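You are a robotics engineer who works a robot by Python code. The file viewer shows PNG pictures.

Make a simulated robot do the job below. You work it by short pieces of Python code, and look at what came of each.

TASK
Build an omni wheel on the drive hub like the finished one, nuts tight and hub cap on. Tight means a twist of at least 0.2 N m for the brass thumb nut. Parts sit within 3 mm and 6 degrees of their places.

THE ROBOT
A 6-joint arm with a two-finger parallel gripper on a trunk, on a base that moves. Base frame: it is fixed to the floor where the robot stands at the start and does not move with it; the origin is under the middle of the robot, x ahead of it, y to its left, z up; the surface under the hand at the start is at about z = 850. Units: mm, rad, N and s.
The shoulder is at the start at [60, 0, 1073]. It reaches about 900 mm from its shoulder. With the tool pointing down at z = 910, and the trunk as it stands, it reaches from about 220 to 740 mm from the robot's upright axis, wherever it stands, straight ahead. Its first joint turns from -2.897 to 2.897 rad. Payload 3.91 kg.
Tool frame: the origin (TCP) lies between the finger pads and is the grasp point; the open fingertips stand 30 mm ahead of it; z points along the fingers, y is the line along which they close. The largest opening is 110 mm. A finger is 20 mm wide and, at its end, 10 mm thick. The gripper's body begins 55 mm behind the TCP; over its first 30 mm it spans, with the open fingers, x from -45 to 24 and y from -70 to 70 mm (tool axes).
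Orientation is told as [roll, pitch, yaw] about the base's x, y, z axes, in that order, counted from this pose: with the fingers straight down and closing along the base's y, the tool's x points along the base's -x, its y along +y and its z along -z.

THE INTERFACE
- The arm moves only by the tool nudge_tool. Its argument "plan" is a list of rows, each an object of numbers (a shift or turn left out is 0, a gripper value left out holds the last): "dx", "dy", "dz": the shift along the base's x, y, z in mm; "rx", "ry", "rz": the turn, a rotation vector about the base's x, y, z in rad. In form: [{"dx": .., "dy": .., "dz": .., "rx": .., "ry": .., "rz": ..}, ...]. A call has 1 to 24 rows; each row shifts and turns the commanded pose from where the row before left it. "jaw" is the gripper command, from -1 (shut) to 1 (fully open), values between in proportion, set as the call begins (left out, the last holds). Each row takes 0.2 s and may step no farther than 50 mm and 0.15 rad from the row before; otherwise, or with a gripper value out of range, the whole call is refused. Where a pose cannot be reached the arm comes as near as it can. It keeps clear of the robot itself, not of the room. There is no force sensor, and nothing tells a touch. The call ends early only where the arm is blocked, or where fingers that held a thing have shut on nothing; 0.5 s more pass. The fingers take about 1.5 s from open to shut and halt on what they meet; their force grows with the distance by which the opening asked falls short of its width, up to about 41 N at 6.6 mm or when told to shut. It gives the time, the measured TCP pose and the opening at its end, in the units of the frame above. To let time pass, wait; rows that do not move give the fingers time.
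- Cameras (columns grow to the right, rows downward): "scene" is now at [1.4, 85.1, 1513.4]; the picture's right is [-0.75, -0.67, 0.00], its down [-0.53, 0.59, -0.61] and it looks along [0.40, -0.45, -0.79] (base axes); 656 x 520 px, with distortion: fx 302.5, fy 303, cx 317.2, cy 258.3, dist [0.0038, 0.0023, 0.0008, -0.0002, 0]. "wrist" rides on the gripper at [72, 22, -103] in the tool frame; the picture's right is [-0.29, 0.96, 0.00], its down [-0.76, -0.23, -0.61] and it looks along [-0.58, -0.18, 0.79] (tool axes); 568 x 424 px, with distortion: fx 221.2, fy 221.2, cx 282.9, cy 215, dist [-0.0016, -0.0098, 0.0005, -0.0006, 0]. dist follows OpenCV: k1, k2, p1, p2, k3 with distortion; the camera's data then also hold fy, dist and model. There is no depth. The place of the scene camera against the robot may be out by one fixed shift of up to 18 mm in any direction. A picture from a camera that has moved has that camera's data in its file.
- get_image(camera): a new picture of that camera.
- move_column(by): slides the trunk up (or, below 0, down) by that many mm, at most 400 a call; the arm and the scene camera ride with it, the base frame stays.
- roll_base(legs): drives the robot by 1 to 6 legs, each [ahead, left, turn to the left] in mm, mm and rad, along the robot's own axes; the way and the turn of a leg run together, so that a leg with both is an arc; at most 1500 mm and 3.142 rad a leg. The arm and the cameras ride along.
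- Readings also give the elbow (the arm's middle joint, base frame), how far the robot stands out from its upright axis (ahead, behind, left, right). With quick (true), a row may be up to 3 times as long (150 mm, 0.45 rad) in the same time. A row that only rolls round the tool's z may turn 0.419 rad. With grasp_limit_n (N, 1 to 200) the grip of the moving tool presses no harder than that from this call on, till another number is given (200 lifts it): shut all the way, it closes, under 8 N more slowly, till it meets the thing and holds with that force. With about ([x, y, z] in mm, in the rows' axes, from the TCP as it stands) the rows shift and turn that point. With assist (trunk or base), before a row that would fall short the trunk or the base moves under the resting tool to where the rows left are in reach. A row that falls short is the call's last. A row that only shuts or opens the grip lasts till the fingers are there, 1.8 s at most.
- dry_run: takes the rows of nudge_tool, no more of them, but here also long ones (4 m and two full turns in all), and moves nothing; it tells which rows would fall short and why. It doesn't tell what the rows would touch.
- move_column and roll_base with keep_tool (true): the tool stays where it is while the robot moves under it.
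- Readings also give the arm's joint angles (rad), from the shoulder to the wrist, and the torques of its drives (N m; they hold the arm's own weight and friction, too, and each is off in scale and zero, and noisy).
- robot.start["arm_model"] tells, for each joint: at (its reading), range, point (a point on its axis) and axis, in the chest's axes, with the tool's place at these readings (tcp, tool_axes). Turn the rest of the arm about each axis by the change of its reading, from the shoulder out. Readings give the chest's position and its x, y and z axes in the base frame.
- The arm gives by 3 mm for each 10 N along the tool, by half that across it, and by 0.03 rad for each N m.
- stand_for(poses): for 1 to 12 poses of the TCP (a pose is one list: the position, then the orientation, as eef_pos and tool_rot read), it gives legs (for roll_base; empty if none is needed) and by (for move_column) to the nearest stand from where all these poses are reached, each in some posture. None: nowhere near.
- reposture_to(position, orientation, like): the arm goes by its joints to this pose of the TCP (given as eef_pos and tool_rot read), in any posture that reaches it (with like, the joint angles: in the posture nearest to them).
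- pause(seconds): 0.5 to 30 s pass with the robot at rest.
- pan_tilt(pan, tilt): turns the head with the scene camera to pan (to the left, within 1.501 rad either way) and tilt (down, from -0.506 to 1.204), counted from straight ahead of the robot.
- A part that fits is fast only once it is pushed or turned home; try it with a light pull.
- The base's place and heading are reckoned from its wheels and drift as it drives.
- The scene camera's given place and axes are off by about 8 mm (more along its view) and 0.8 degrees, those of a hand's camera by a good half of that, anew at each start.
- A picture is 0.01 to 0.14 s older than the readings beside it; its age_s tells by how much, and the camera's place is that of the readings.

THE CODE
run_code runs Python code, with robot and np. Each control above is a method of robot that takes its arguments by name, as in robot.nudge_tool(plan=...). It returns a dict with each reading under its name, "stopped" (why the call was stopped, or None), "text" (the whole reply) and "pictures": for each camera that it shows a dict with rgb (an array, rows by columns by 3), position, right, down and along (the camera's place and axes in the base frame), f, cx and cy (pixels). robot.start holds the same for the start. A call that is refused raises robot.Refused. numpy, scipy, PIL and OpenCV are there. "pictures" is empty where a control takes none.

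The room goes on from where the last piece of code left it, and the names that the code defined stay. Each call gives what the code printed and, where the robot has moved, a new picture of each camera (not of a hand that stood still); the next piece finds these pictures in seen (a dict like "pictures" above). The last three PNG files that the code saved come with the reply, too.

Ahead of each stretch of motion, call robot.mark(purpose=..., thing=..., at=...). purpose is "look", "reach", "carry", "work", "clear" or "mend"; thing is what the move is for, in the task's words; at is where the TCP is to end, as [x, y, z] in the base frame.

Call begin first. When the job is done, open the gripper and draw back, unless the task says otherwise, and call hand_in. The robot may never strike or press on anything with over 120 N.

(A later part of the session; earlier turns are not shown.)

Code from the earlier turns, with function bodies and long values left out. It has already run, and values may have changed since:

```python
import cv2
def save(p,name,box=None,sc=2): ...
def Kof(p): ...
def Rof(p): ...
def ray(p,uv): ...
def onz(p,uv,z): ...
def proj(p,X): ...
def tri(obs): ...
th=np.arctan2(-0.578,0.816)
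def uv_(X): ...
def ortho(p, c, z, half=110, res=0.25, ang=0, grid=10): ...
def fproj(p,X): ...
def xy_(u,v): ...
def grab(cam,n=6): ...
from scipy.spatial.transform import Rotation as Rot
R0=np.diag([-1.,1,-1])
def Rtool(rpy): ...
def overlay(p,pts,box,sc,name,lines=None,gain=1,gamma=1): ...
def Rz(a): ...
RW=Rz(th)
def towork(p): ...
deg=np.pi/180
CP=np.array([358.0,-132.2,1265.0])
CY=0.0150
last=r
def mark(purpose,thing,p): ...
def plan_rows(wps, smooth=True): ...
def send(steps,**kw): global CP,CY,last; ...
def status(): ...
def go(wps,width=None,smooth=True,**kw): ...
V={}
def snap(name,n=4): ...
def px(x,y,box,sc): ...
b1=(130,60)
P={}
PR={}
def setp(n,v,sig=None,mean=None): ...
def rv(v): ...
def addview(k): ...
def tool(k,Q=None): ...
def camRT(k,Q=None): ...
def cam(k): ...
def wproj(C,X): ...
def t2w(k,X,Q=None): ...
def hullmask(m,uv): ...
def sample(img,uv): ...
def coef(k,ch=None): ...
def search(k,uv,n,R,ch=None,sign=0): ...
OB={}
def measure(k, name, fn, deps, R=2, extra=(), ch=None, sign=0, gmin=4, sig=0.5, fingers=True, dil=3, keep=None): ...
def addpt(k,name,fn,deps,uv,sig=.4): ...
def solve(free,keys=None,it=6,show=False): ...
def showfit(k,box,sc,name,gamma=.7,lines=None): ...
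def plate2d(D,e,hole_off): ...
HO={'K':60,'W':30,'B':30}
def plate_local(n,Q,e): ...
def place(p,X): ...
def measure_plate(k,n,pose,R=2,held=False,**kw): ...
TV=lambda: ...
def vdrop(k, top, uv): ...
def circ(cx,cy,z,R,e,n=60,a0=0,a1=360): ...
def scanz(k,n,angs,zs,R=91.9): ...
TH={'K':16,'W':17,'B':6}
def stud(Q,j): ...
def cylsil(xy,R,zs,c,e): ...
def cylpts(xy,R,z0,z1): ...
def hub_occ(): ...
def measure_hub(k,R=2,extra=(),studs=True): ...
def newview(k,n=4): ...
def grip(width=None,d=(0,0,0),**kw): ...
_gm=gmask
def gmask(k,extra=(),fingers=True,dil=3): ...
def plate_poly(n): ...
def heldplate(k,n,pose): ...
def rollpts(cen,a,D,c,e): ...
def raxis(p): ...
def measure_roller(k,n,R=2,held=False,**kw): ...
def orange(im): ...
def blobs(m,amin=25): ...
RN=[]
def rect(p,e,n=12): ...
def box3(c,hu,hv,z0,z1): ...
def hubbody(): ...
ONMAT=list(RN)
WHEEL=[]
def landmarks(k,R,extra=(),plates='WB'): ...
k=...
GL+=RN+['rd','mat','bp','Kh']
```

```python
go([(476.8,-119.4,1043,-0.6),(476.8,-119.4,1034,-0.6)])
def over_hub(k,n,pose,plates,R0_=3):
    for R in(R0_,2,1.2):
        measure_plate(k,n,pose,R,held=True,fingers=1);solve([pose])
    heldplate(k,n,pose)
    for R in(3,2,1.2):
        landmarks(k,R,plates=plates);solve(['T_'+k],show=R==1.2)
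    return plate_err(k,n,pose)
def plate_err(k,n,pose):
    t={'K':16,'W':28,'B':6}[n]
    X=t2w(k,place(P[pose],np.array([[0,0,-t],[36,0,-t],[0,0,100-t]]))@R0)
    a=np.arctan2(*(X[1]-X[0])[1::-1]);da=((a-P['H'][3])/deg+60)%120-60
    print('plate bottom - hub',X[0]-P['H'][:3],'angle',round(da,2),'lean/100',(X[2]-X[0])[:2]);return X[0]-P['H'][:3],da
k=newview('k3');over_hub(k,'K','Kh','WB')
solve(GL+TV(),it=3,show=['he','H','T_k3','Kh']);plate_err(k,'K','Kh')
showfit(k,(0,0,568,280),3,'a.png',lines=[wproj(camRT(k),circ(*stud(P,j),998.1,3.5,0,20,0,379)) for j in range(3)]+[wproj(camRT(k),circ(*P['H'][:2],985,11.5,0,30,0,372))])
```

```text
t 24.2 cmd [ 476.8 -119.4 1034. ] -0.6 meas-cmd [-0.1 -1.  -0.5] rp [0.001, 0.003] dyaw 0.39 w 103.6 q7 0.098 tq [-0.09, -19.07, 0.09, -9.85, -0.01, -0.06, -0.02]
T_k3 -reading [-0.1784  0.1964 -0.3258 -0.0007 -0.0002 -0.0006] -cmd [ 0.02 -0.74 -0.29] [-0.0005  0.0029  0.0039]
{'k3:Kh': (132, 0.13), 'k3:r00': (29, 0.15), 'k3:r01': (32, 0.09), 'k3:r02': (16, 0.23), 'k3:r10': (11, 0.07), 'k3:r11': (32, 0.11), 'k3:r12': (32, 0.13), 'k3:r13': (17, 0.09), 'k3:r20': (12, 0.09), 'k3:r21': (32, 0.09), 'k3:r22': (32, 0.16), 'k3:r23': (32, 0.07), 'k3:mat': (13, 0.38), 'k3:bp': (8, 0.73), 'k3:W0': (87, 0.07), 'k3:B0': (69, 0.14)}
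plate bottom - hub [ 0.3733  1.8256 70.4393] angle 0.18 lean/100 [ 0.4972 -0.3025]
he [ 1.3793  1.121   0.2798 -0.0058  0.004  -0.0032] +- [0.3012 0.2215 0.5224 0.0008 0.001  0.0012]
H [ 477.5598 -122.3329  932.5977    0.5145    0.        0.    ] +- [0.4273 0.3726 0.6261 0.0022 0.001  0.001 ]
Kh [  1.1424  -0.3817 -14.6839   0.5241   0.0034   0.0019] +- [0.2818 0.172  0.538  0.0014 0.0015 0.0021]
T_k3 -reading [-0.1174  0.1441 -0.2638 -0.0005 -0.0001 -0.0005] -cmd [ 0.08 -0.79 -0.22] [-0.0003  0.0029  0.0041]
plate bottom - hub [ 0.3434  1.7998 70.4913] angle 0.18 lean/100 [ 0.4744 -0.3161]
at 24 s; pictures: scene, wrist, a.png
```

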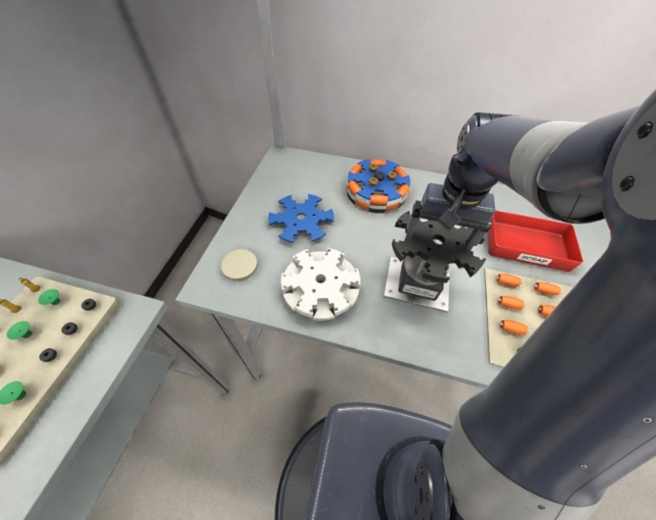

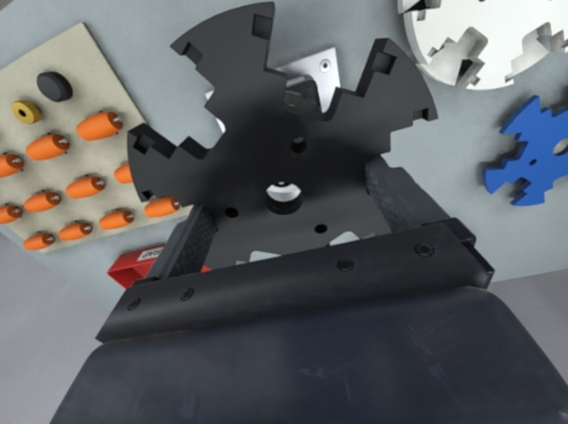

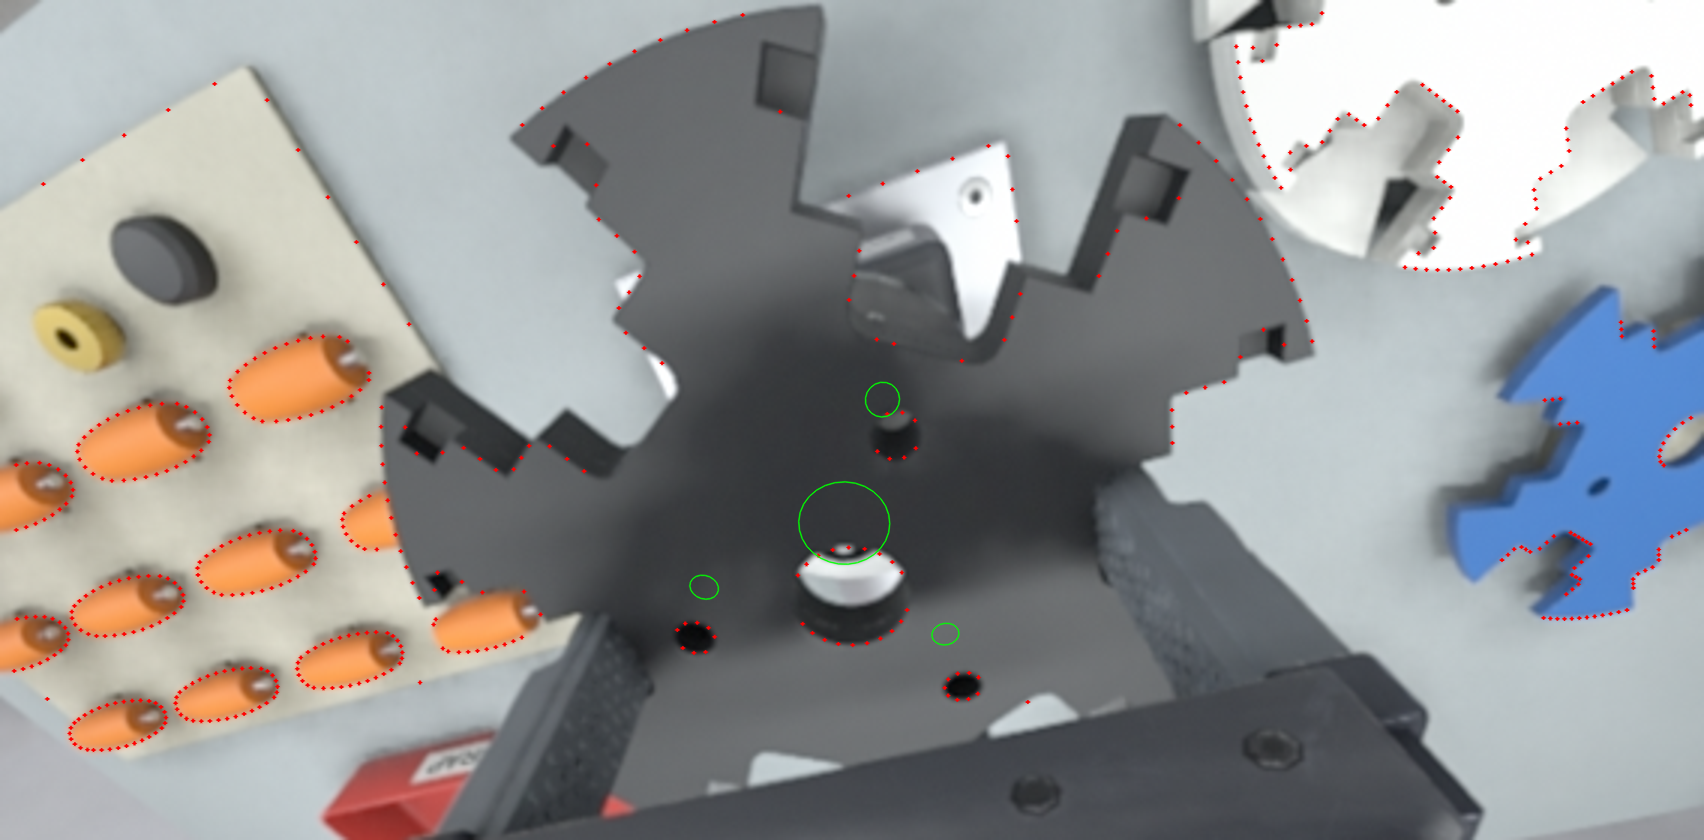

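```python
def rel(d,dyaw=0,n=1,**kw): return send(np.array([[*(np.array(d,float)/n),dyaw*deg/n]]*n),**kw)
rel((-0.3,-1.8,-3),-0.15)
k=newview('k4');over_hub(k,'K','Kh','WB')
```

```text
t 24.9 cmd [ 476.5 -121.2 1031. ] -0.75 meas-cmd [-0.1 -0.2  0.7] rp [0.0, 0.003] dyaw -0.04 w 103.6 q7 0.105 tq [0.56, -18.82, 0.08, -9.64, 0.02, -0.08, -0.09]
T_k4 -reading [ 0.4299  0.019  -0.2522 -0.0007  0.0003  0.0001] -cmd [ 0.33 -0.17  0.18] [-0.0009  0.0035 -0.0018]
{'k4:Kh': (129, 0.12), 'k4:r00': (29, 0.09), 'k4:r01': (32, 0.1), 'k4:r02': (16, 0.1), 'k4:r10': (11, 0.09), 'k4:r11': (32, 0.08), 'k4:r12': (32, 0.11), 'k4:r13': (18, 0.09), 'k4:r20': (14, 0.05), 'k4:r21': (31, 0.09), 'k4:r22': (31, 0.11), 'k4:r23': (30, 0.1), 'k4:mat': (13, 0.2), 'k4:bp': (9, 0.49), 'k4:W0': (83, 0.08), 'k4:B0': (65, 0.12)}
plate bottom - hub [ 0.2723  0.6012 67.8986] angle -0.31 lean/100 [ 0.5611 -0.2701]
at 25 s; pictures: scene, wrist
```

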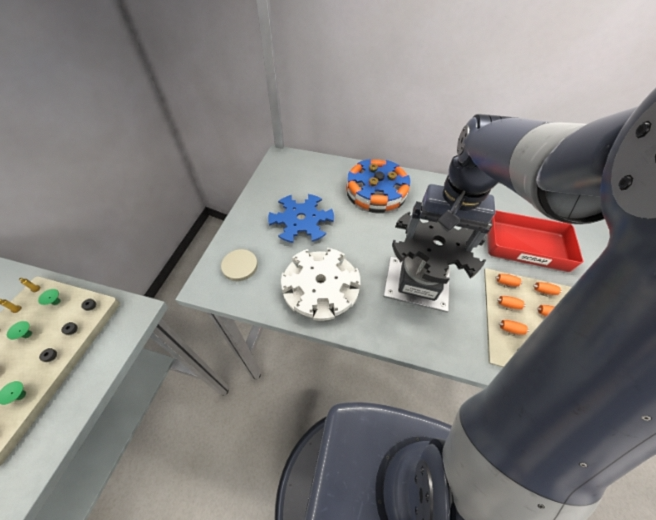

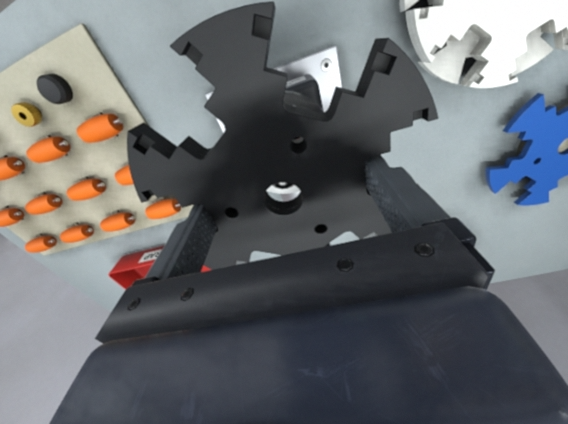

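```python
send(np.array([[-.25,-.55,-1.5,.1*deg],[0,0,-3,0],[0,0,-3,0]]))
k=newview('k5');over_hub(k,'K','Kh','WB');print(P['Kh'])
```

```text
t 25.9 cmd [ 476.2 -121.8 1023.5] -0.65 meas-cmd [-0.6 -0.8 -0.4] rp [-0.002, 0.0] dyaw -0.14 w 103.6 q7 0.101 tq [-0.15, -19.0, 0.27, -9.61, 0.0, 0.12, -0.01]
T_k5 -reading [0.4671 0.0485 0.0398 0.0009 0.0002 0.0009] -cmd [-0.1  -0.49  0.11] [-0.0022  0.0007 -0.0009]
{'k5:Kh': (134, 0.13), 'k5:r00': (29, 0.06), 'k5:r01': (32, 0.13), 'k5:r02': (14, 0.11), 'k5:r10': (13, 0.07), 'k5:r11': (32, 0.13), 'k5:r12': (32, 0.09), 'k5:r13': (15, 0.07), 'k5:r20': (20, 0.08), 'k5:r21': (31, 0.12), 'k5:r22': (32, 0.07), 'k5:r23': (32, 0.09), 'k5:mat': (12, 0.21), 'k5:bp': (8, 0.63), 'k5:W0': (81, 0.06), 'k5:B0': (60, 0.1)}
plate bottom - hub [-0.3268 -0.3039 60.3281] angle -0.16 lean/100 [ 0.2827 -0.1395]
[  1.1453  -0.3773 -14.6837   0.5239   0.0035   0.0022]
at 26 s; pictures: scene, wrist
```

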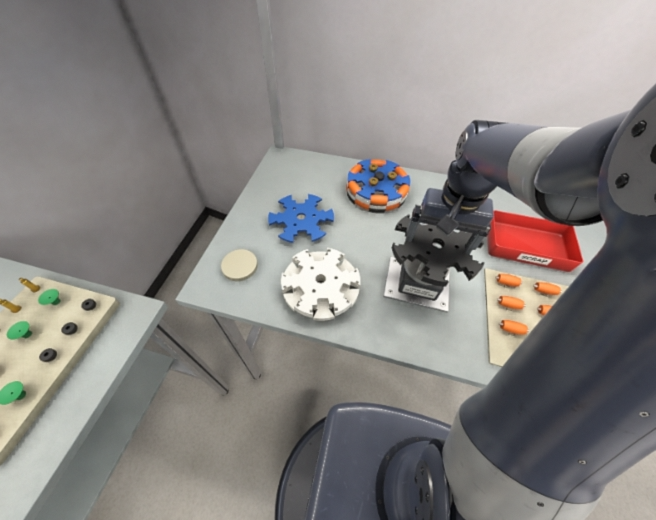

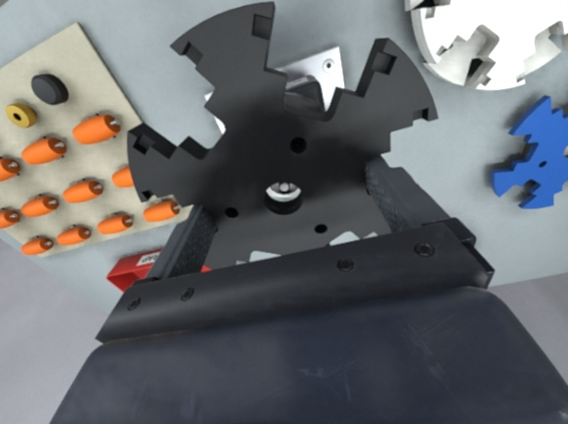

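```python
go([(476.4,-121.5,1010,None,5),(476.4,-121.4,968,None,11),(476.4,-121.4,961.8,None,4)])
k=newview('k6');over_hub(k,'K','Kh','WB');print(P['Kh'])
```

```text
t 28.5 cmd [ 476.4 -121.4  961.8] -0.65 meas-cmd [-0.5 -1.8  2.6] rp [-0.002, -0.002] dyaw -0.14 w 103.6 q7 0.103 tq [0.32, -18.71, 0.05, -6.38, -0.08, -0.08, -0.06]
T_k6 -reading [ 0.9229  0.9172 -0.7064 -0.      0.0008  0.0004] -cmd [-0.26 -1.13  1.93] [-0.0027 -0.0006 -0.001 ]
{'k6:Kh': (105, 0.12), 'k6:r00': (32, 0.23), 'k6:r01': (12, 0.24), 'k6:r10': (32, 0.1), 'k6:r11': (32, 0.14), 'k6:r12': (14, 0.06), 'k6:r20': (25, 0.11), 'k6:r21': (32, 0.12), 'k6:r22': (31, 0.13), 'k6:r23': (14, 0.11), 'k6:mat': (10, 0.12), 'k6:bp': (9, 0.4), 'k6:W0': (49, 0.07), 'k6:B0': (12, 0.16)}
plate bottom - hub [-0.2922 -0.6152  0.4434] angle -0.17 lean/100 [ 0.1574 -0.0839]
[  1.146   -0.3777 -14.6875   0.5239   0.0035   0.0023]
at 28 s; pictures: scene, wrist
```

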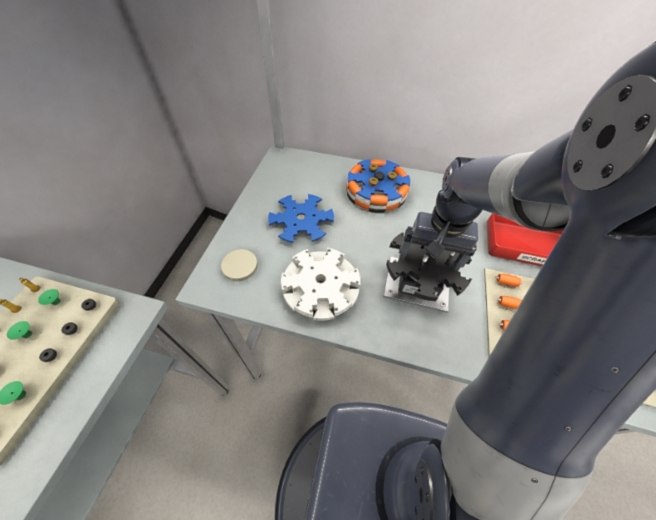

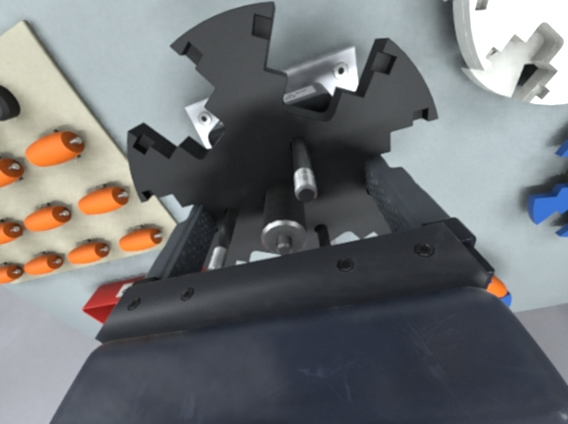

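```python
def toolray(uv):
    c=cam('h0');p,R=tool('h0');return R.T@(c['position']-p),R.T@ray(c,uv)
for uv in [(310,185),(455,355),(585,355),(760,530),(870,620),(1095,850),(1145,855),(830,930)]:
    o,d=toolray(px(*uv,(350,130),10));print(np.round(o+d*(9-o[0])/d[0],1),end=' ')
c=cam('k1');t=onz(c,px(309,538,(60,0),3.5),P['K0'][2]);print('slot',vdrop('k1',t,px(324,521,(60,0),3.5)))
t=onz(c,px(268,508,(60,0),3.5),P['K0'][2]);print('slot',vdrop('k1',t,px(286,493,(60,0),3.5)))
mark('clear','black plate',(476.4,-121.4,1040))
grip(110)
go([(476.4,-121.4,1040,None,30)])
k=newview('k7')
X=t2w('k6',place(P['Kh'],np.zeros((1,3)))@R0)[0]
setp('K1',[*X,P['H'][3]-.17*deg,0,0],[5,5,5,.1,.002,.002])
WHEEL=[cylpts(P['H'][:2],93,932,958)]
for R in(3,2,1.2):
    landmarks(k,R);measure_plate(k,'K','K1',R,extra=hub_occ());solve(['T_'+k,'K1'],show=R==1.2)
showfit(k,(130,0,450,280),4,'a.png')
mark('reach','roller',(410.2,-328.8,890))
go([(420,-290,1005,-72),(410.5,-328,935,-90.4)],width=36)
k=newview('a1')
save(V[k],'b.png',(130,0,450,280),4)
```

```text
[ 9.  64.1 27.5] [ 9.  63.6  4.1] [ 9.  68.7  1. ] [  9.   68.6 -16.8] [  9.   69.1 -24.5] [  9.   68.9 -40. ] [  9.   70.1 -40.8] [  9.   59.4 -41.2] slot (np.float64(-5.96), array([-0.45, -0.31]))
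slot (np.float64(-5.9), array([-0.26, -0.15]))
t 29.0 cmd [ 476.4 -121.4  961.8] -0.65 meas-cmd [-0.6 -3.2  0.2] rp [-0.004, -0.002] dyaw -0.14 w 110.1 q7 0.101 tq [0.26, -18.62, 0.3, -7.81, 0.1, 0.08, -0.08]
t 30.3 cmd [ 476.4 -121.4 1040. ] -0.65 meas-cmd [-1.2 -1.2 -0.5] rp [-0.002, 0.0] dyaw 0.09 w 110.1 q7 0.103 tq [0.08, -17.12, 0.06, -9.19, 0.03, -0.01, -0.04]
T_k7 -reading [ 0.4987  0.0208 -0.0511  0.0001 -0.0006 -0.0006] -cmd [-0.7  -0.33 -0.24] [-0.0028 -0.0015 -0.0005]
K1 [ 477.3652 -123.0541  948.5589    0.5109    0.0002    0.0009] +- [0.0828 0.1223 0.1316 0.001  0.0016 0.0015]
{'k7:r00': (29, 0.08), 'k7:r01': (32, 0.08), 'k7:r02': (19, 0.12), 'k7:r10': (26, 0.12), 'k7:r11': (32, 0.12), 'k7:r12': (32, 0.1), 'k7:r13': (20, 0.1), 'k7:r20': (24, 0.08), 'k7:r21': (30, 0.11), 'k7:r22': (31, 0.09), 'k7:r23': (31, 0.05), 'k7:mat': (19, 0.18), 'k7:W0': (87, 0.07), 'k7:B0': (64, 0.11), 'k7:K1': (175, 0.09)}
STOPPED stopped in row 7: the arm was blocked; the commanded pose is now the measured one
t 32.5 cmd [ 410.5 -328.   935. ] -90.4 meas-cmd [ 45.2 157.1  92.1] rp [0.073, 0.018] dyaw 59.59 w 44.9 q7 0.424 tq [2.54, -16.21, 0.2, -8.12, -1.06, 0.39, 0.01]
Traceback (most recent call last):
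  File "code26", line 18, in <module>
    go([(420,-290,1005,-72),(410.5,-328,935,-90.4)],width=36)
    ~~^^^^^^^^^^^^^^^^^^^^^^^^^^^^^^^^^^^^^^^^^^^^^^^^^^^^^^^
  File "code11", line 38, in go
    return send(plan_rows(wps,smooth),**kw)
  File "code11", line 31, in send
    print('STOPPED',r['stopped']);status();raise RuntimeError(r['text'])
                                           ^^^^^^^^^^^^^^^^^^^^^^^^^^^^^
RuntimeError: time: 32.5
eef_pos: [273.1, -402.9, 1027.1]
tool_rot: [0.073, 0.018, -1.154]
grip_width: 44.9
joint angles: [0.094, 0.391, 0.0, 1.684, 0.084, 1.051, 0.424]
joint torques: [2.54, -16.21, 0.2, -8.12, -1.06, 0.39, 0.01]
elbow: [45.6, -235.1, 1422.1]
joints allow a turn about the tool's z of: [2.443, -3.316]
trunk travel left (down, up): [-513.0, 77.0]
robot x, y, heading: [-90.7, -130.5, -0.596]
stands out: [503.0, 296.0, 296.0, 296.0]
chest position: [-89.8, -130.8, 1074.0]
chest axes: [[0.828, -0.5608, -0.0008], [0.5608, 0.828, -0.0011], [0.0013, 0.0004, 1.0]]
head pan, tilt: [0.248, 0.948]
stopped in row 7: the arm was blocked; the commanded pose is now the measured one
at 32 s; pictures: scene, wrist, a.png
```

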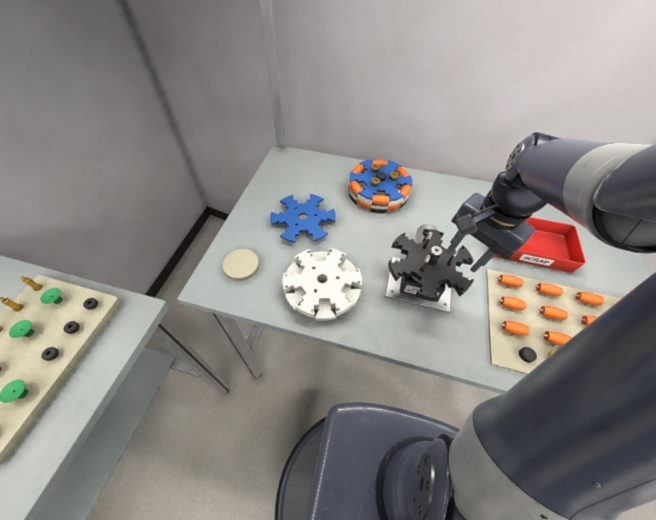

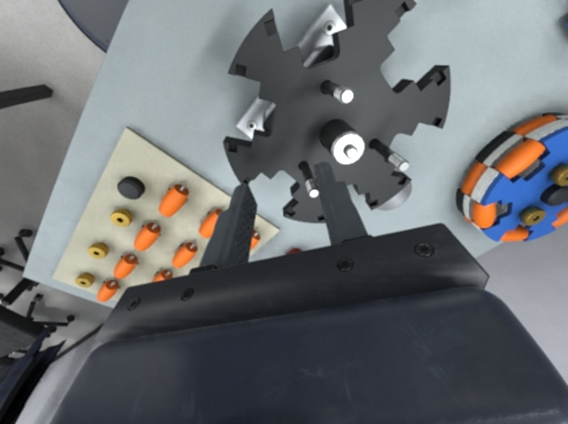

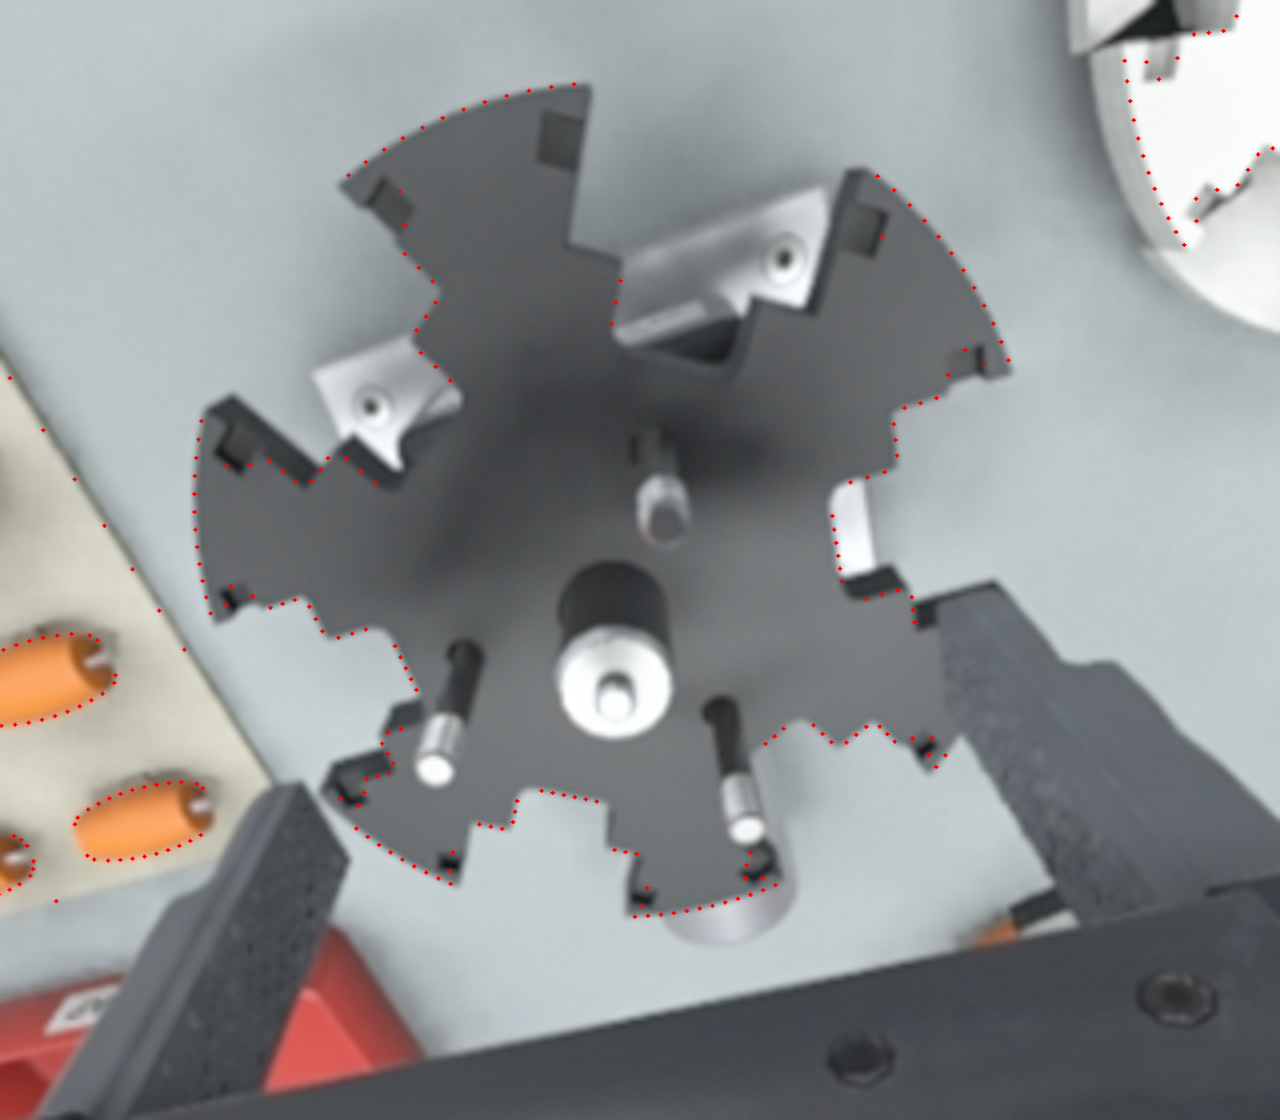

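```python
def resync():
    global CP,CY
    CP=RW.T@np.array(last['eef_pos']);Rm=RW.T@Rtool(last['tool_rot'])
    y=last['tool_rot'][2]-th;CY=CY+(y-CY+np.pi)%(2*np.pi)-np.pi
    return Rot.from_matrix(Rz(CY)@R0@Rm.T).as_rotvec()
e=resync();print(e,CP,CY/deg)
mark('mend','stud of the drive hub',CP+[0,0,22])
send(np.array([[0,0,11,0,e[0]/2,e[1]/2]]*2),jaw=50/55-1)
k=newview('m1')
showfit(k,(0,0,568,330),3,'a.png',lines=[wproj(camRT(k),place(P['K1'],plate_poly('K')))]+[wproj(camRT(k),circ(*stud(P,j),998.1,3.5,0,20,0,379)) for j in range(3)]+[wproj(camRT(k),rect(P['mat'],0))])
print(last['text'])
```

```text
[-0.0719  0.0219  0.0007] [ 455.7395 -170.9197 1027.1   ] -30.8081161184638
t 33.9 cmd [ 455.7 -170.9 1049.1] -30.81 meas-cmd [ 0.7  0.9 -1.1] rp [-0.018, -0.003] dyaw -0.29 w 50.6 q7 0.529 tq [-0.3, -15.83, 0.2, -8.99, -0.01, -0.06, -0.05]
time: 33.9
eef_pos: [274.2, -402.6, 1048.0]
tool_rot: [-0.018, -0.003, -1.159]
grip_width: 50.6
joint angles: [0.044, 0.372, 0.0, 1.637, -0.019, 1.138, 0.529]
joint torques: [-0.3, -15.83, 0.2, -8.99, -0.01, -0.06, -0.05]
elbow: [45.1, -226.1, 1424.0]
joints allow a turn about the tool's z of: [2.443, -3.491]
trunk travel left (down, up): [-513.0, 77.0]
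robot x, y, heading: [-90.4, -130.3, -0.596]
stands out: [506.0, 296.0, 296.0, 296.0]
chest position: [-90.1, -130.9, 1074.0]
chest axes: [[0.8284, -0.5601, -0.0006], [0.5601, 0.8284, -0.0004], [0.0007, 0.0, 1.0]]
head pan, tilt: [0.248, 0.948]
at 34 s; pictures: scene, wrist, a.png
```

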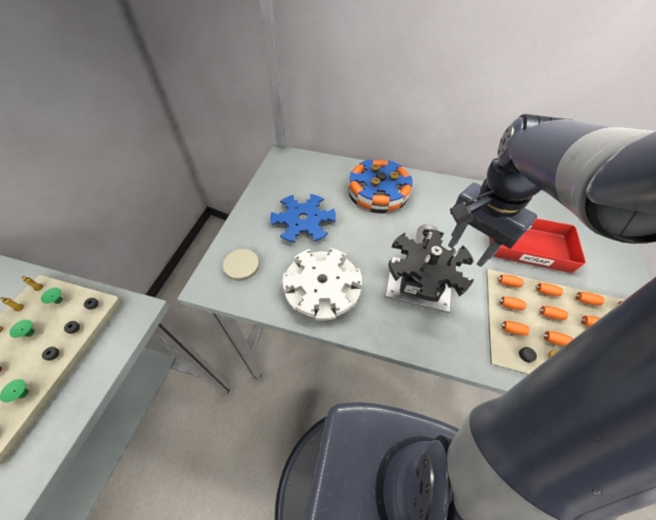

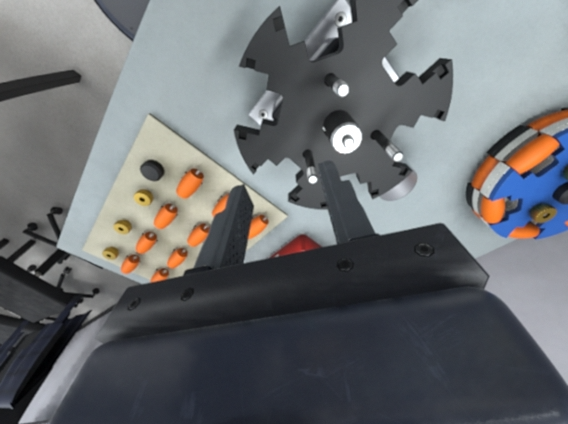

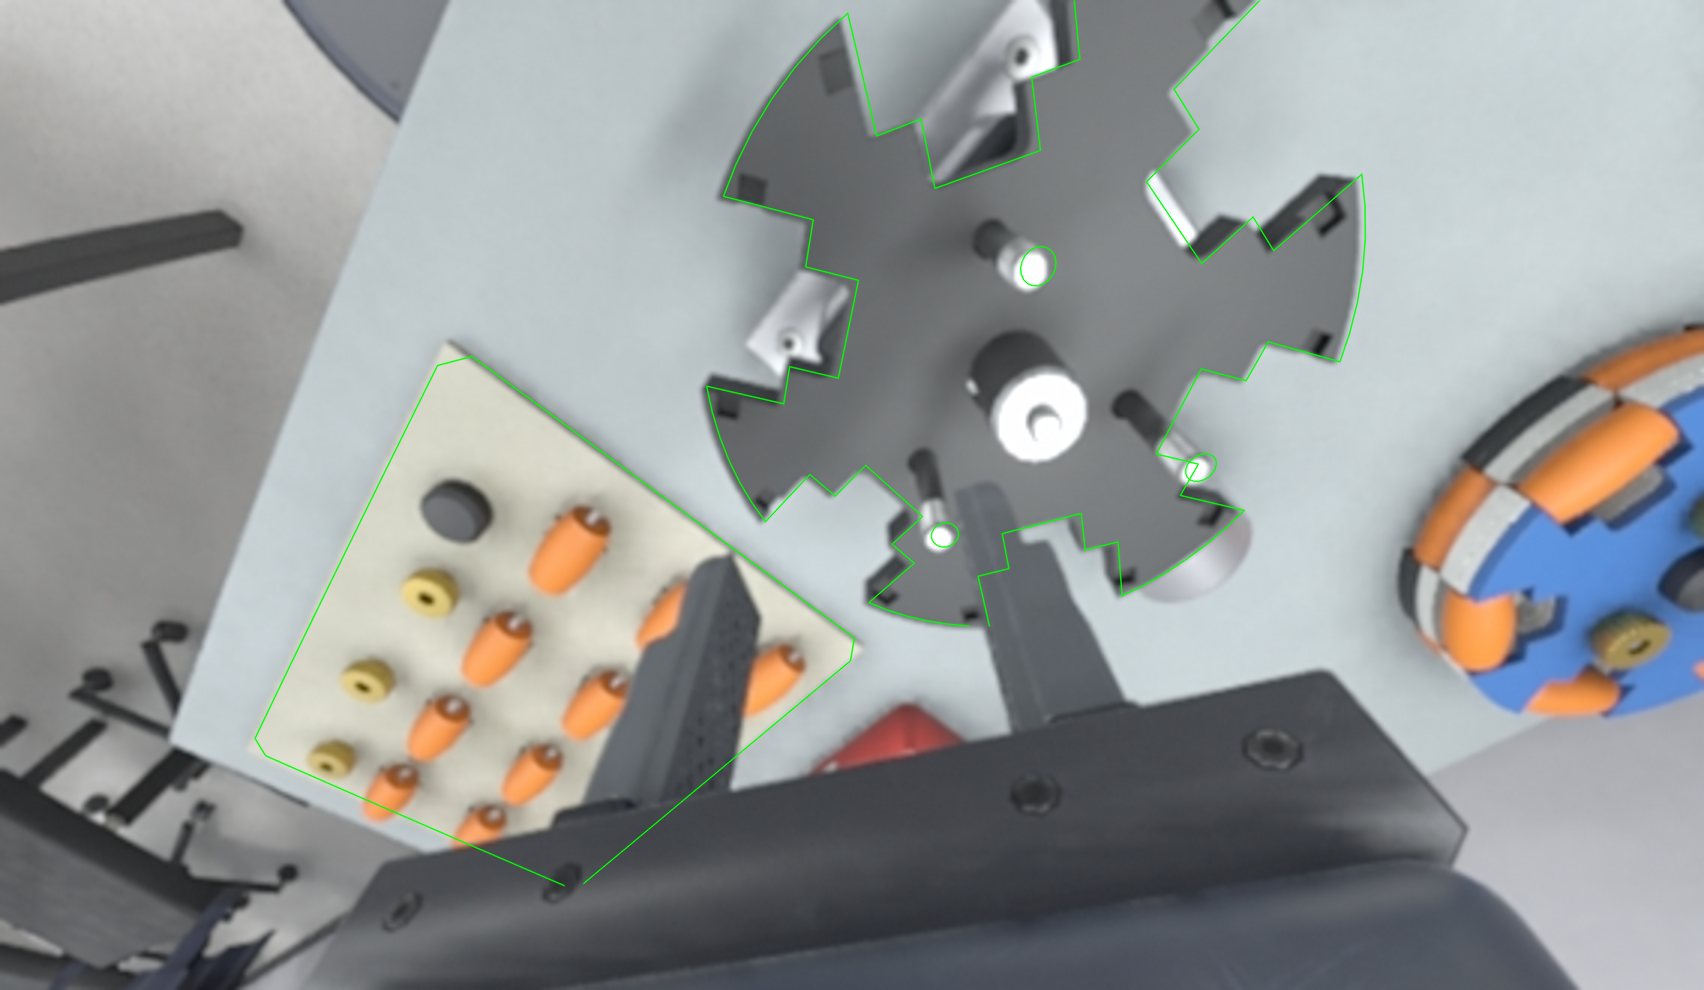

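```python
setp('dB',[0,0,0,0],[2,2,.3,.004])
_av=addview
def dBat(Q,p): return np.r_[Q['dB'][:3]+Q['dB'][3]*np.array([-(p[1]+122),p[0]-477,0]),0,0,Q['dB'][3]]
def addview(k):
    _av(k);m,sg=PR['T_'+k];PR['T_'+k]=(m,sg*30);P['T_'+k]=m+dBat(P,m)
    OB[(k,'read')]=dict(res=lambda Q:np.tile((Q['T_'+k]-m-dBat(Q,m))/sg/3,9),deps=['T_'+k,'dB'],q=np.zeros((1,2)),wt=np.ones(54),fn=lambda Q,c,e:np.zeros((1,3)),ok=np.zeros(1,bool))
addview('m1');k='m1'
setp('K2',P['K1'],[5,5,5,.1,.002,.002])
for R in(3,2,1.2):
    landmarks(k,R,plates='');measure_plate(k,'K','K2',R,extra=hub_occ())
    for kk in('m1','k7'): measure(kk,'tips',lambda Q,c,e:np.vstack([circ(*Q['H'][:2],Q['H'][2]+Q['hd'][2],Q['hd'][1],e,24)]),['H','hd'],R,fingers=False)
    solve(['T_'+k,'K2','dB'])
for j,uv in enumerate([(1197,468),(1032,268),(939,536)]): addpt('m1','tip%d'%j,lambda Q,j=j:np.r_[stud(Q,j),Q['H'][2]+Q['hd'][4]],['H','hd','dim'],px(*uv,(0,0),3),.5)
for j,uv in enumerate([(746,828),(665,521),(435,769)]): addpt('k7','tip%d'%j,lambda Q,j=j:np.r_[stud(Q,j),Q['H'][2]+Q['hd'][4]],['H','hd','dim'],px(*uv,(130,0),4),.5)
GL+=['K1','K2','dB']
solve(GL+TV(),it=4,show=['he','fw','dim','H','hd','K1','K2','dB','T_m1','T_k7','r00','rd'])
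TOP=958
def clearance(steps,widths,held=None):
    poses=np.r_[CP,CY]+np.vstack([np.zeros(4),np.cumsum(steps[:,:4],0)]);out=[]
    F=[[x,sy*(w/2+y),z] for w in np.linspace(min(widths),max(widths),5) for sy in(-1,1) for x in(-10,0,10) for y,z in((0,30),(10,30),(15,3),(15,-20),(17,-40))]
    F+=[[x,y,-55] for x in(-45,24) for y in np.linspace(-70,70,7)]+[[x,y,-80] for x in(55,105) for y in(0,50)]
    if held is not None: F+=list(held)
    F=np.array(F,float)
    cyl=[(stud(P,j),3.5,998.5) for j in range(3)]+[(P['H'][:2],12,996),(P['H'][:2],93,TOP)]+EXC
    for a,b in zip(poses[:-1],poses[1:]):
        m=1e9
        for t in np.linspace(0,1,6):
            p=a+(b-a)*t;X=F@(Rz(p[3])@R0).T+p[:3]
            for c,R,z in cyl:
                dr=np.linalg.norm(X[:,:2]-c,axis=1)-R;dz=X[:,2]-z
                m=min(m,np.where((dr>0)&(dz>0),np.hypot(dr,dz),np.maximum(dr,dz)).min())
        out.append(int(m))
    return out
EXC=[]
st=plan_rows([(428,-275,1030,-68),(410.2,-328,935,-90.4)])
cl=clearance(st,[50,36]);print(cl);assert min(cl)>12
tl=P['T_m1'][3:5]
st=np.c_[st,np.outer(np.ones(len(st))/len(st),-tl+[-.001,0])]
mark('reach','roller',(410.2,-328.8,890))
send(st,jaw=36/55-1)
k=newview('a1')
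for R in(3,2,1.2):
    landmarks(k,R,plates='');solve(['T_'+k],show=R==1.2)
showfit(k,(100,0,480,280),4,'b.png')
```

```text
he [ 1.4248  1.2119  0.2308 -0.006   0.004  -0.0037] +- [0.2907 0.2119 0.5208 0.0007 0.0008 0.0011]
fw [ 9.2413 29.7156] +- [0.2175 0.3789]
dim [91.7889 50.8749 13.1437 65.3717 24.1605 79.9754  3.4908 31.1189 12.4329 36.0162  4.3647] +- [0.0971 0.0656 0.0358 0.0748 0.0397 0.0846 0.0353 0.0547 0.0412 0.0505 0.036 ]
H [ 477.1753 -122.3529  932.8175    0.5146    0.        0.    ] +- [0.3603 0.2965 0.5975 0.002  0.001  0.001 ]
hd [ 48.1915  11.6229  51.486    3.3581  65.4458  60.      75.     -78.    ] +- [0.0932 0.0617 0.3363 0.0526 0.2637 4.     4.     5.    ]
r00 [ 409.8491 -328.5042  866.9455    1.5608   -0.0013] +- [0.4394 0.6004 0.7578 0.0035 0.0069]
rd [12.7136  9.6616 23.0414] +- [0.0366 0.072  0.124 ]
K1 [ 477.066  -123.1307  948.8286    0.5104    0.0002    0.001 ] +- [0.3566 0.2946 0.5844 0.0014 0.0016 0.0016]
K2 [ 477.3384 -123.0052  948.7421    0.5103    0.0008    0.0011] +- [0.4051 0.3297 0.6893 0.0015 0.0016 0.0016]
dB [ 0.7585  1.4695 -0.0989 -0.0001] +- [0.6615 0.6432 0.2794 0.0016]
T_k7 -reading [ 0.2791 -0.0862  0.1263  0.     -0.0003 -0.0006] -cmd [-0.92 -0.44 -0.06] [-0.0029 -0.0012 -0.0006]
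T_m1 -reading [ 0.823   1.6042 -0.5148  0.0004  0.0002 -0.0001] -cmd [ 1.33  2.68 -1.14] [-0.0178  0.0057 -0.0052]
[19, 17, 17, 26, 46, 47, 51, 61, 62, 57]
t 36.8 cmd [ 410.2 -328.   935. ] -90.4 meas-cmd [2.  1.7 0.9] rp [-0.006, 0.009] dyaw -0.22 w 36.2 q7 1.122 tq [0.1, -19.03, 0.14, -6.68, 0.0, 0.0, -0.06]
T_a1 -reading [ 0.83    1.6032 -0.8418  0.0003 -0.0005 -0.0002] -cmd [ 2.41  2.92 -0.47] [ 0.0086  0.0051 -0.0041]
{'a1:r00': (26, 0.12), 'a1:r01': (10, 0.14), 'a1:r10': (26, 0.12), 'a1:r11': (7, 0.14), 'a1:r20': (26, 0.2), 'a1:r21': (16, 0.14), 'a1:mat': (21, 0.2)}
at 37 s; pictures: scene, wrist, b.png
```

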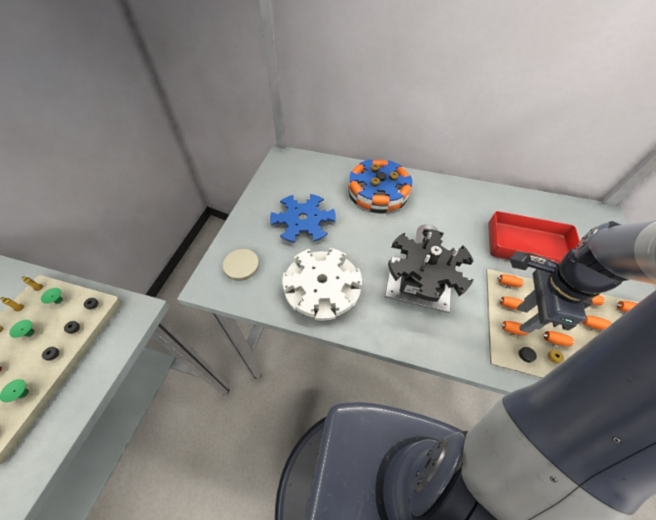

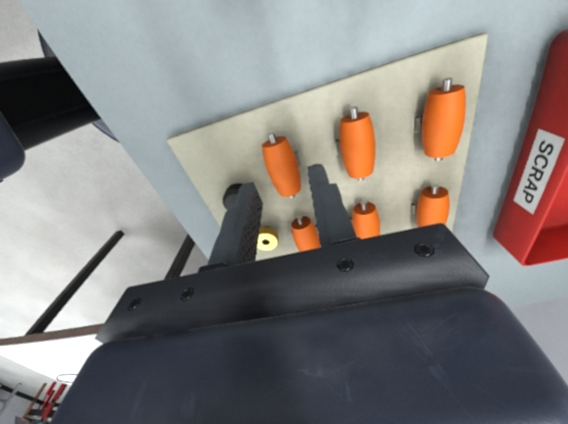

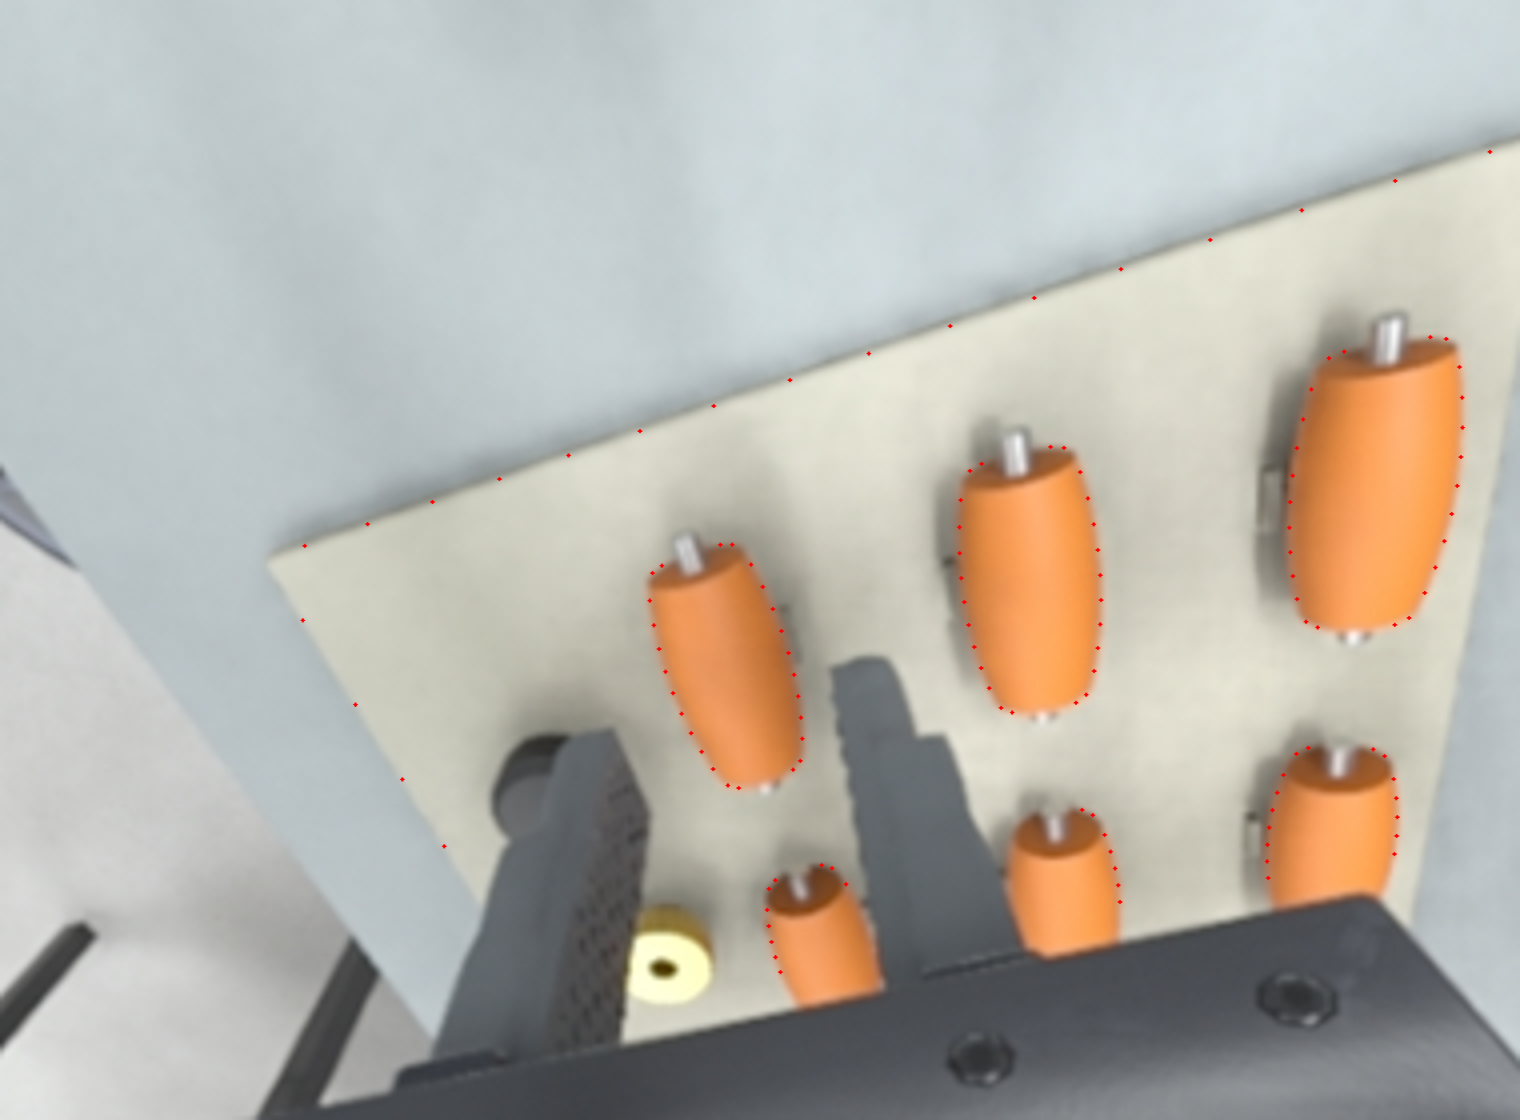

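```python
for n,a,b,c_ in [('cap',px(636,222,(60,80),5),px(397,336,(0,30),5),px(452,516,(0,0),3)),('n0',px(544,279,(60,80),5),px(262,418,(0,30),5),px(426,598,(0,0),3)),('n1',px(371,324,(60,80),5),px(24,478,(0,30),5),px(363,686,(0,0),3)),('n2',px(222,385,(60,80),5),None,px(327,765,(0,0),3))]:
    X,e=tri([(cam(k),uv) for k,uv in zip(('h0','h1','m1'),(a,b,c_)) if uv is not None]);print(n,X,e);setp(n,[*X,0,0,0],[9,9,9,.001,.002,.002])
setp('nd',[12.5,12],3);setp('cd',[15,12],3)
def puck(cen,ax,D,c,e):
    # cen: centre of top face
    R,Hh=D;d=c-cen;dp=d-(d@ax)*ax;L=np.linalg.norm(dp);e1=dp/L;e2=np.cross(ax,e1)
    cir=lambda a,z:cen+z*ax+R*(np.cos(a)[:,None]*e1+np.sin(a)[:,None]*e2)
    b=np.arccos(min(1,R/L));zs=np.linspace(-.8,-.2,4)[:,None]*Hh
    return np.vstack([cir(np.arange(24)*15*deg+e,0),cir(np.linspace(-65,65,10)*deg+e,-Hh),cir(np.full(4,b),zs+e*10),cir(np.full(4,-b),zs-e*10)])
def measure_puck(k,n,dn,R=2,held=False,**kw):
    def ca(Q):
        p=Q[n];a=rv([p[4],p[5],0])[:,2]
        if not held: return p[:3],a
        t,Rt=tool(k,Q);return t+Rt@R0@p[:3],Rt@R0@a
    measure(k,n,lambda Q,c,e:puck(*ca(Q),Q[dn],c,e),[n,dn],R,**kw)
PUCKS={'cap':'cd','n0':'nd','n1':'nd','n2':'nd'}
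for R in(3,2,1.2):
    for k in('h0','h1','k3','k5','k7','m1','a1'):
        for n,dn in PUCKS.items(): measure_puck(k,n,dn,R)
    solve(list(PUCKS)+['nd','cd'])
GL+=list(PUCKS)+['nd','cd']
for k,uvs in[('a1',[px(612,728,(100,0),4),px(651,810,(100,0),4),px(830,667,(100,0),4)]),('m1',[px(732,554,(0,0),3),px(762,615,(0,0),3),px(956,491,(0,0),3)])]:
    h=V[k]['rd']['grip_width']/2
    addpt(k,'fing',lambda Q,k=k,h=h:t2w(k,[[Q['fw'][0]*sx,h*sy,Q['fw'][1]] for sx,sy in((1,-1),(-1,-1),(1,1))],Q),['fw'],uvs,.5)
    print(OB[(k,'fing')]['res'](P)*.5)
solve(GL+TV(),it=4,show=['he','fw','H','K2','dB','T_a1','rd','nd','cd']+RN+list(PUCKS))
c=cam('a1');print([np.round(onz(c,px(*uv,(100,0),4),P['r20'][2])-P['r20'][:3],1) for uv in[(1375,325),(1408,320),(1372,360),(1403,357),(1353,645)]])
print([np.round(onz(c,px(*uv,(100,0),4),853)-P['r20'][:3],1) for uv in[(1260,468),(1256,533)]])
showfit('k7',(0,50,120,160),10,'a.png')
```

```text
cap [ 358.3887 -353.7798  861.8503] [array([ 0., -0.]), array([ 0.2, -0.2]), array([-0. ,  0.3])]
n0 [ 367.6049 -403.0333  869.1772] [array([-0.,  0.]), array([0., 0.]), array([-0., -0.])]
n1 [ 363.0345 -491.8591  868.6383] [array([ 0. , -0.1]), array([ 0.1, -0.1]), array([0. , 0.2])]
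n2 [ 367.6592 -580.7646  868.5239] [array([-0. , -0.1]), array([0.1, 0.1])]
[ 0.9877 -0.684   0.668   0.3806 -1.3912  0.1792]
[ 0.1164 -0.6767  0.1253  0.1996 -1.6643  0.2056]
he [ 1.2529  1.2277  0.3644 -0.0061  0.0038 -0.0039] +- [0.2456 0.1788 0.4864 0.0007 0.0008 0.001 ]
fw [ 9.1287 29.713 ] +- [0.1481 0.377 ]
H [ 477.2861 -122.3831  932.7256    0.5145    0.        0.    ] +- [0.3199 0.2764 0.5666 0.002  0.001  0.001 ]
r00 [ 409.913  -328.6336  866.769     1.5612   -0.0023] +- [0.3968 0.4845 0.6447 0.0034 0.0066]
r01 [ 409.2311 -413.1859  866.7727    1.5582   -0.0064] +- [0.4559 0.7043 0.726  0.0039 0.0061]
r02 [ 408.4363 -497.0714  867.0948    1.563    -0.0051] +- [0.5244 1.1481 0.9485 0.0055 0.0073]
r03 [ 407.2926 -580.2431  868.5506    1.5636    0.0063] +- [0.6386 1.5554 1.3067 0.0086 0.0093]
r10 [ 471.6173 -329.1787  866.6702    1.5619   -0.0026] +- [0.4187 0.4978 0.6484 0.0043 0.0068]
r11 [ 470.7843 -413.3823  867.0781    1.5635   -0.0055] +- [0.4877 0.785  0.7659 0.0042 0.0061]
r12 [ 470.0506 -497.8175  867.0611    1.5618   -0.0093] +- [0.556  1.0674 0.8478 0.0046 0.006 ]
r13 [ 469.2864 -581.8731  867.2004    1.5632   -0.0001] +- [0.6481 1.4484 1.0307 0.0066 0.0076]
r20 [ 533.1451 -329.4802  867.0567    1.5645    0.0025] +- [0.4724 0.5106 0.664  0.0058 0.0076]
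r21 [ 532.4179 -413.873   867.071     1.5644   -0.0034] +- [0.553  0.7769 0.7624 0.0051 0.0065]
r22 [ 531.4626 -497.9074  867.3655    1.5641   -0.0109] +- [0.6379 1.1169 0.8617 0.0051 0.0063]
r23 [ 530.8772 -582.6691  866.9363    1.5657   -0.0023] +- [0.7094 1.3817 0.9151 0.0054 0.0061]
rd [12.7316  9.727  22.9254] +- [0.0337 0.063  0.101 ]
K2 [ 477.4051 -123.0374  948.6185    0.5103    0.0008    0.0012] +- [0.3617 0.308  0.6528 0.0014 0.0016 0.0016]
dB [ 0.8129  1.618  -0.1905  0.0002] +- [0.5587 0.5181 0.2623 0.0012]
cap [ 358.8598 -350.9402  864.6234    0.       -0.0009    0.0002] +- [0.4175 0.5207 0.6722 0.001  0.002  0.002 ]
n0 [ 367.9959 -403.0474  869.4714    0.        0.0008   -0.0001] +- [0.4528 0.6656 0.7233 0.001  0.002  0.002 ]
n1 [ 363.3215 -491.1875  869.2499    0.        0.0001    0.    ] +- [0.5316 0.9687 0.89   0.001  0.002  0.002 ]
n2 [ 368.0336 -579.6193  869.7256    0.        0.0001   -0.    ] +- [0.6153 1.1959 0.9613 0.001  0.002  0.002 ]
nd [12.4466 11.7817] +- [0.0531 0.171 ]
cd [14.7018 10.2408] +- [0.056  0.2018]
T_a1 -reading [ 0.9353  1.7008 -0.715   0.0003 -0.0001  0.0001] -cmd [ 2.51  3.02 -0.35] [ 0.0086  0.0054 -0.0038]
[array([-1.8, 28.5,  0. ]), array([ 3.4, 27.7,  0. ]), array([-1.8, 23.1,  0. ]), array([ 3.3, 22. ,  0. ]), array([ -0.2, -31.2,   0. ])]
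[array([-13.2,   4.9, -14.1]), array([-13.5,  -8.1, -14.1])]
at 37 s; pictures: a.png
```

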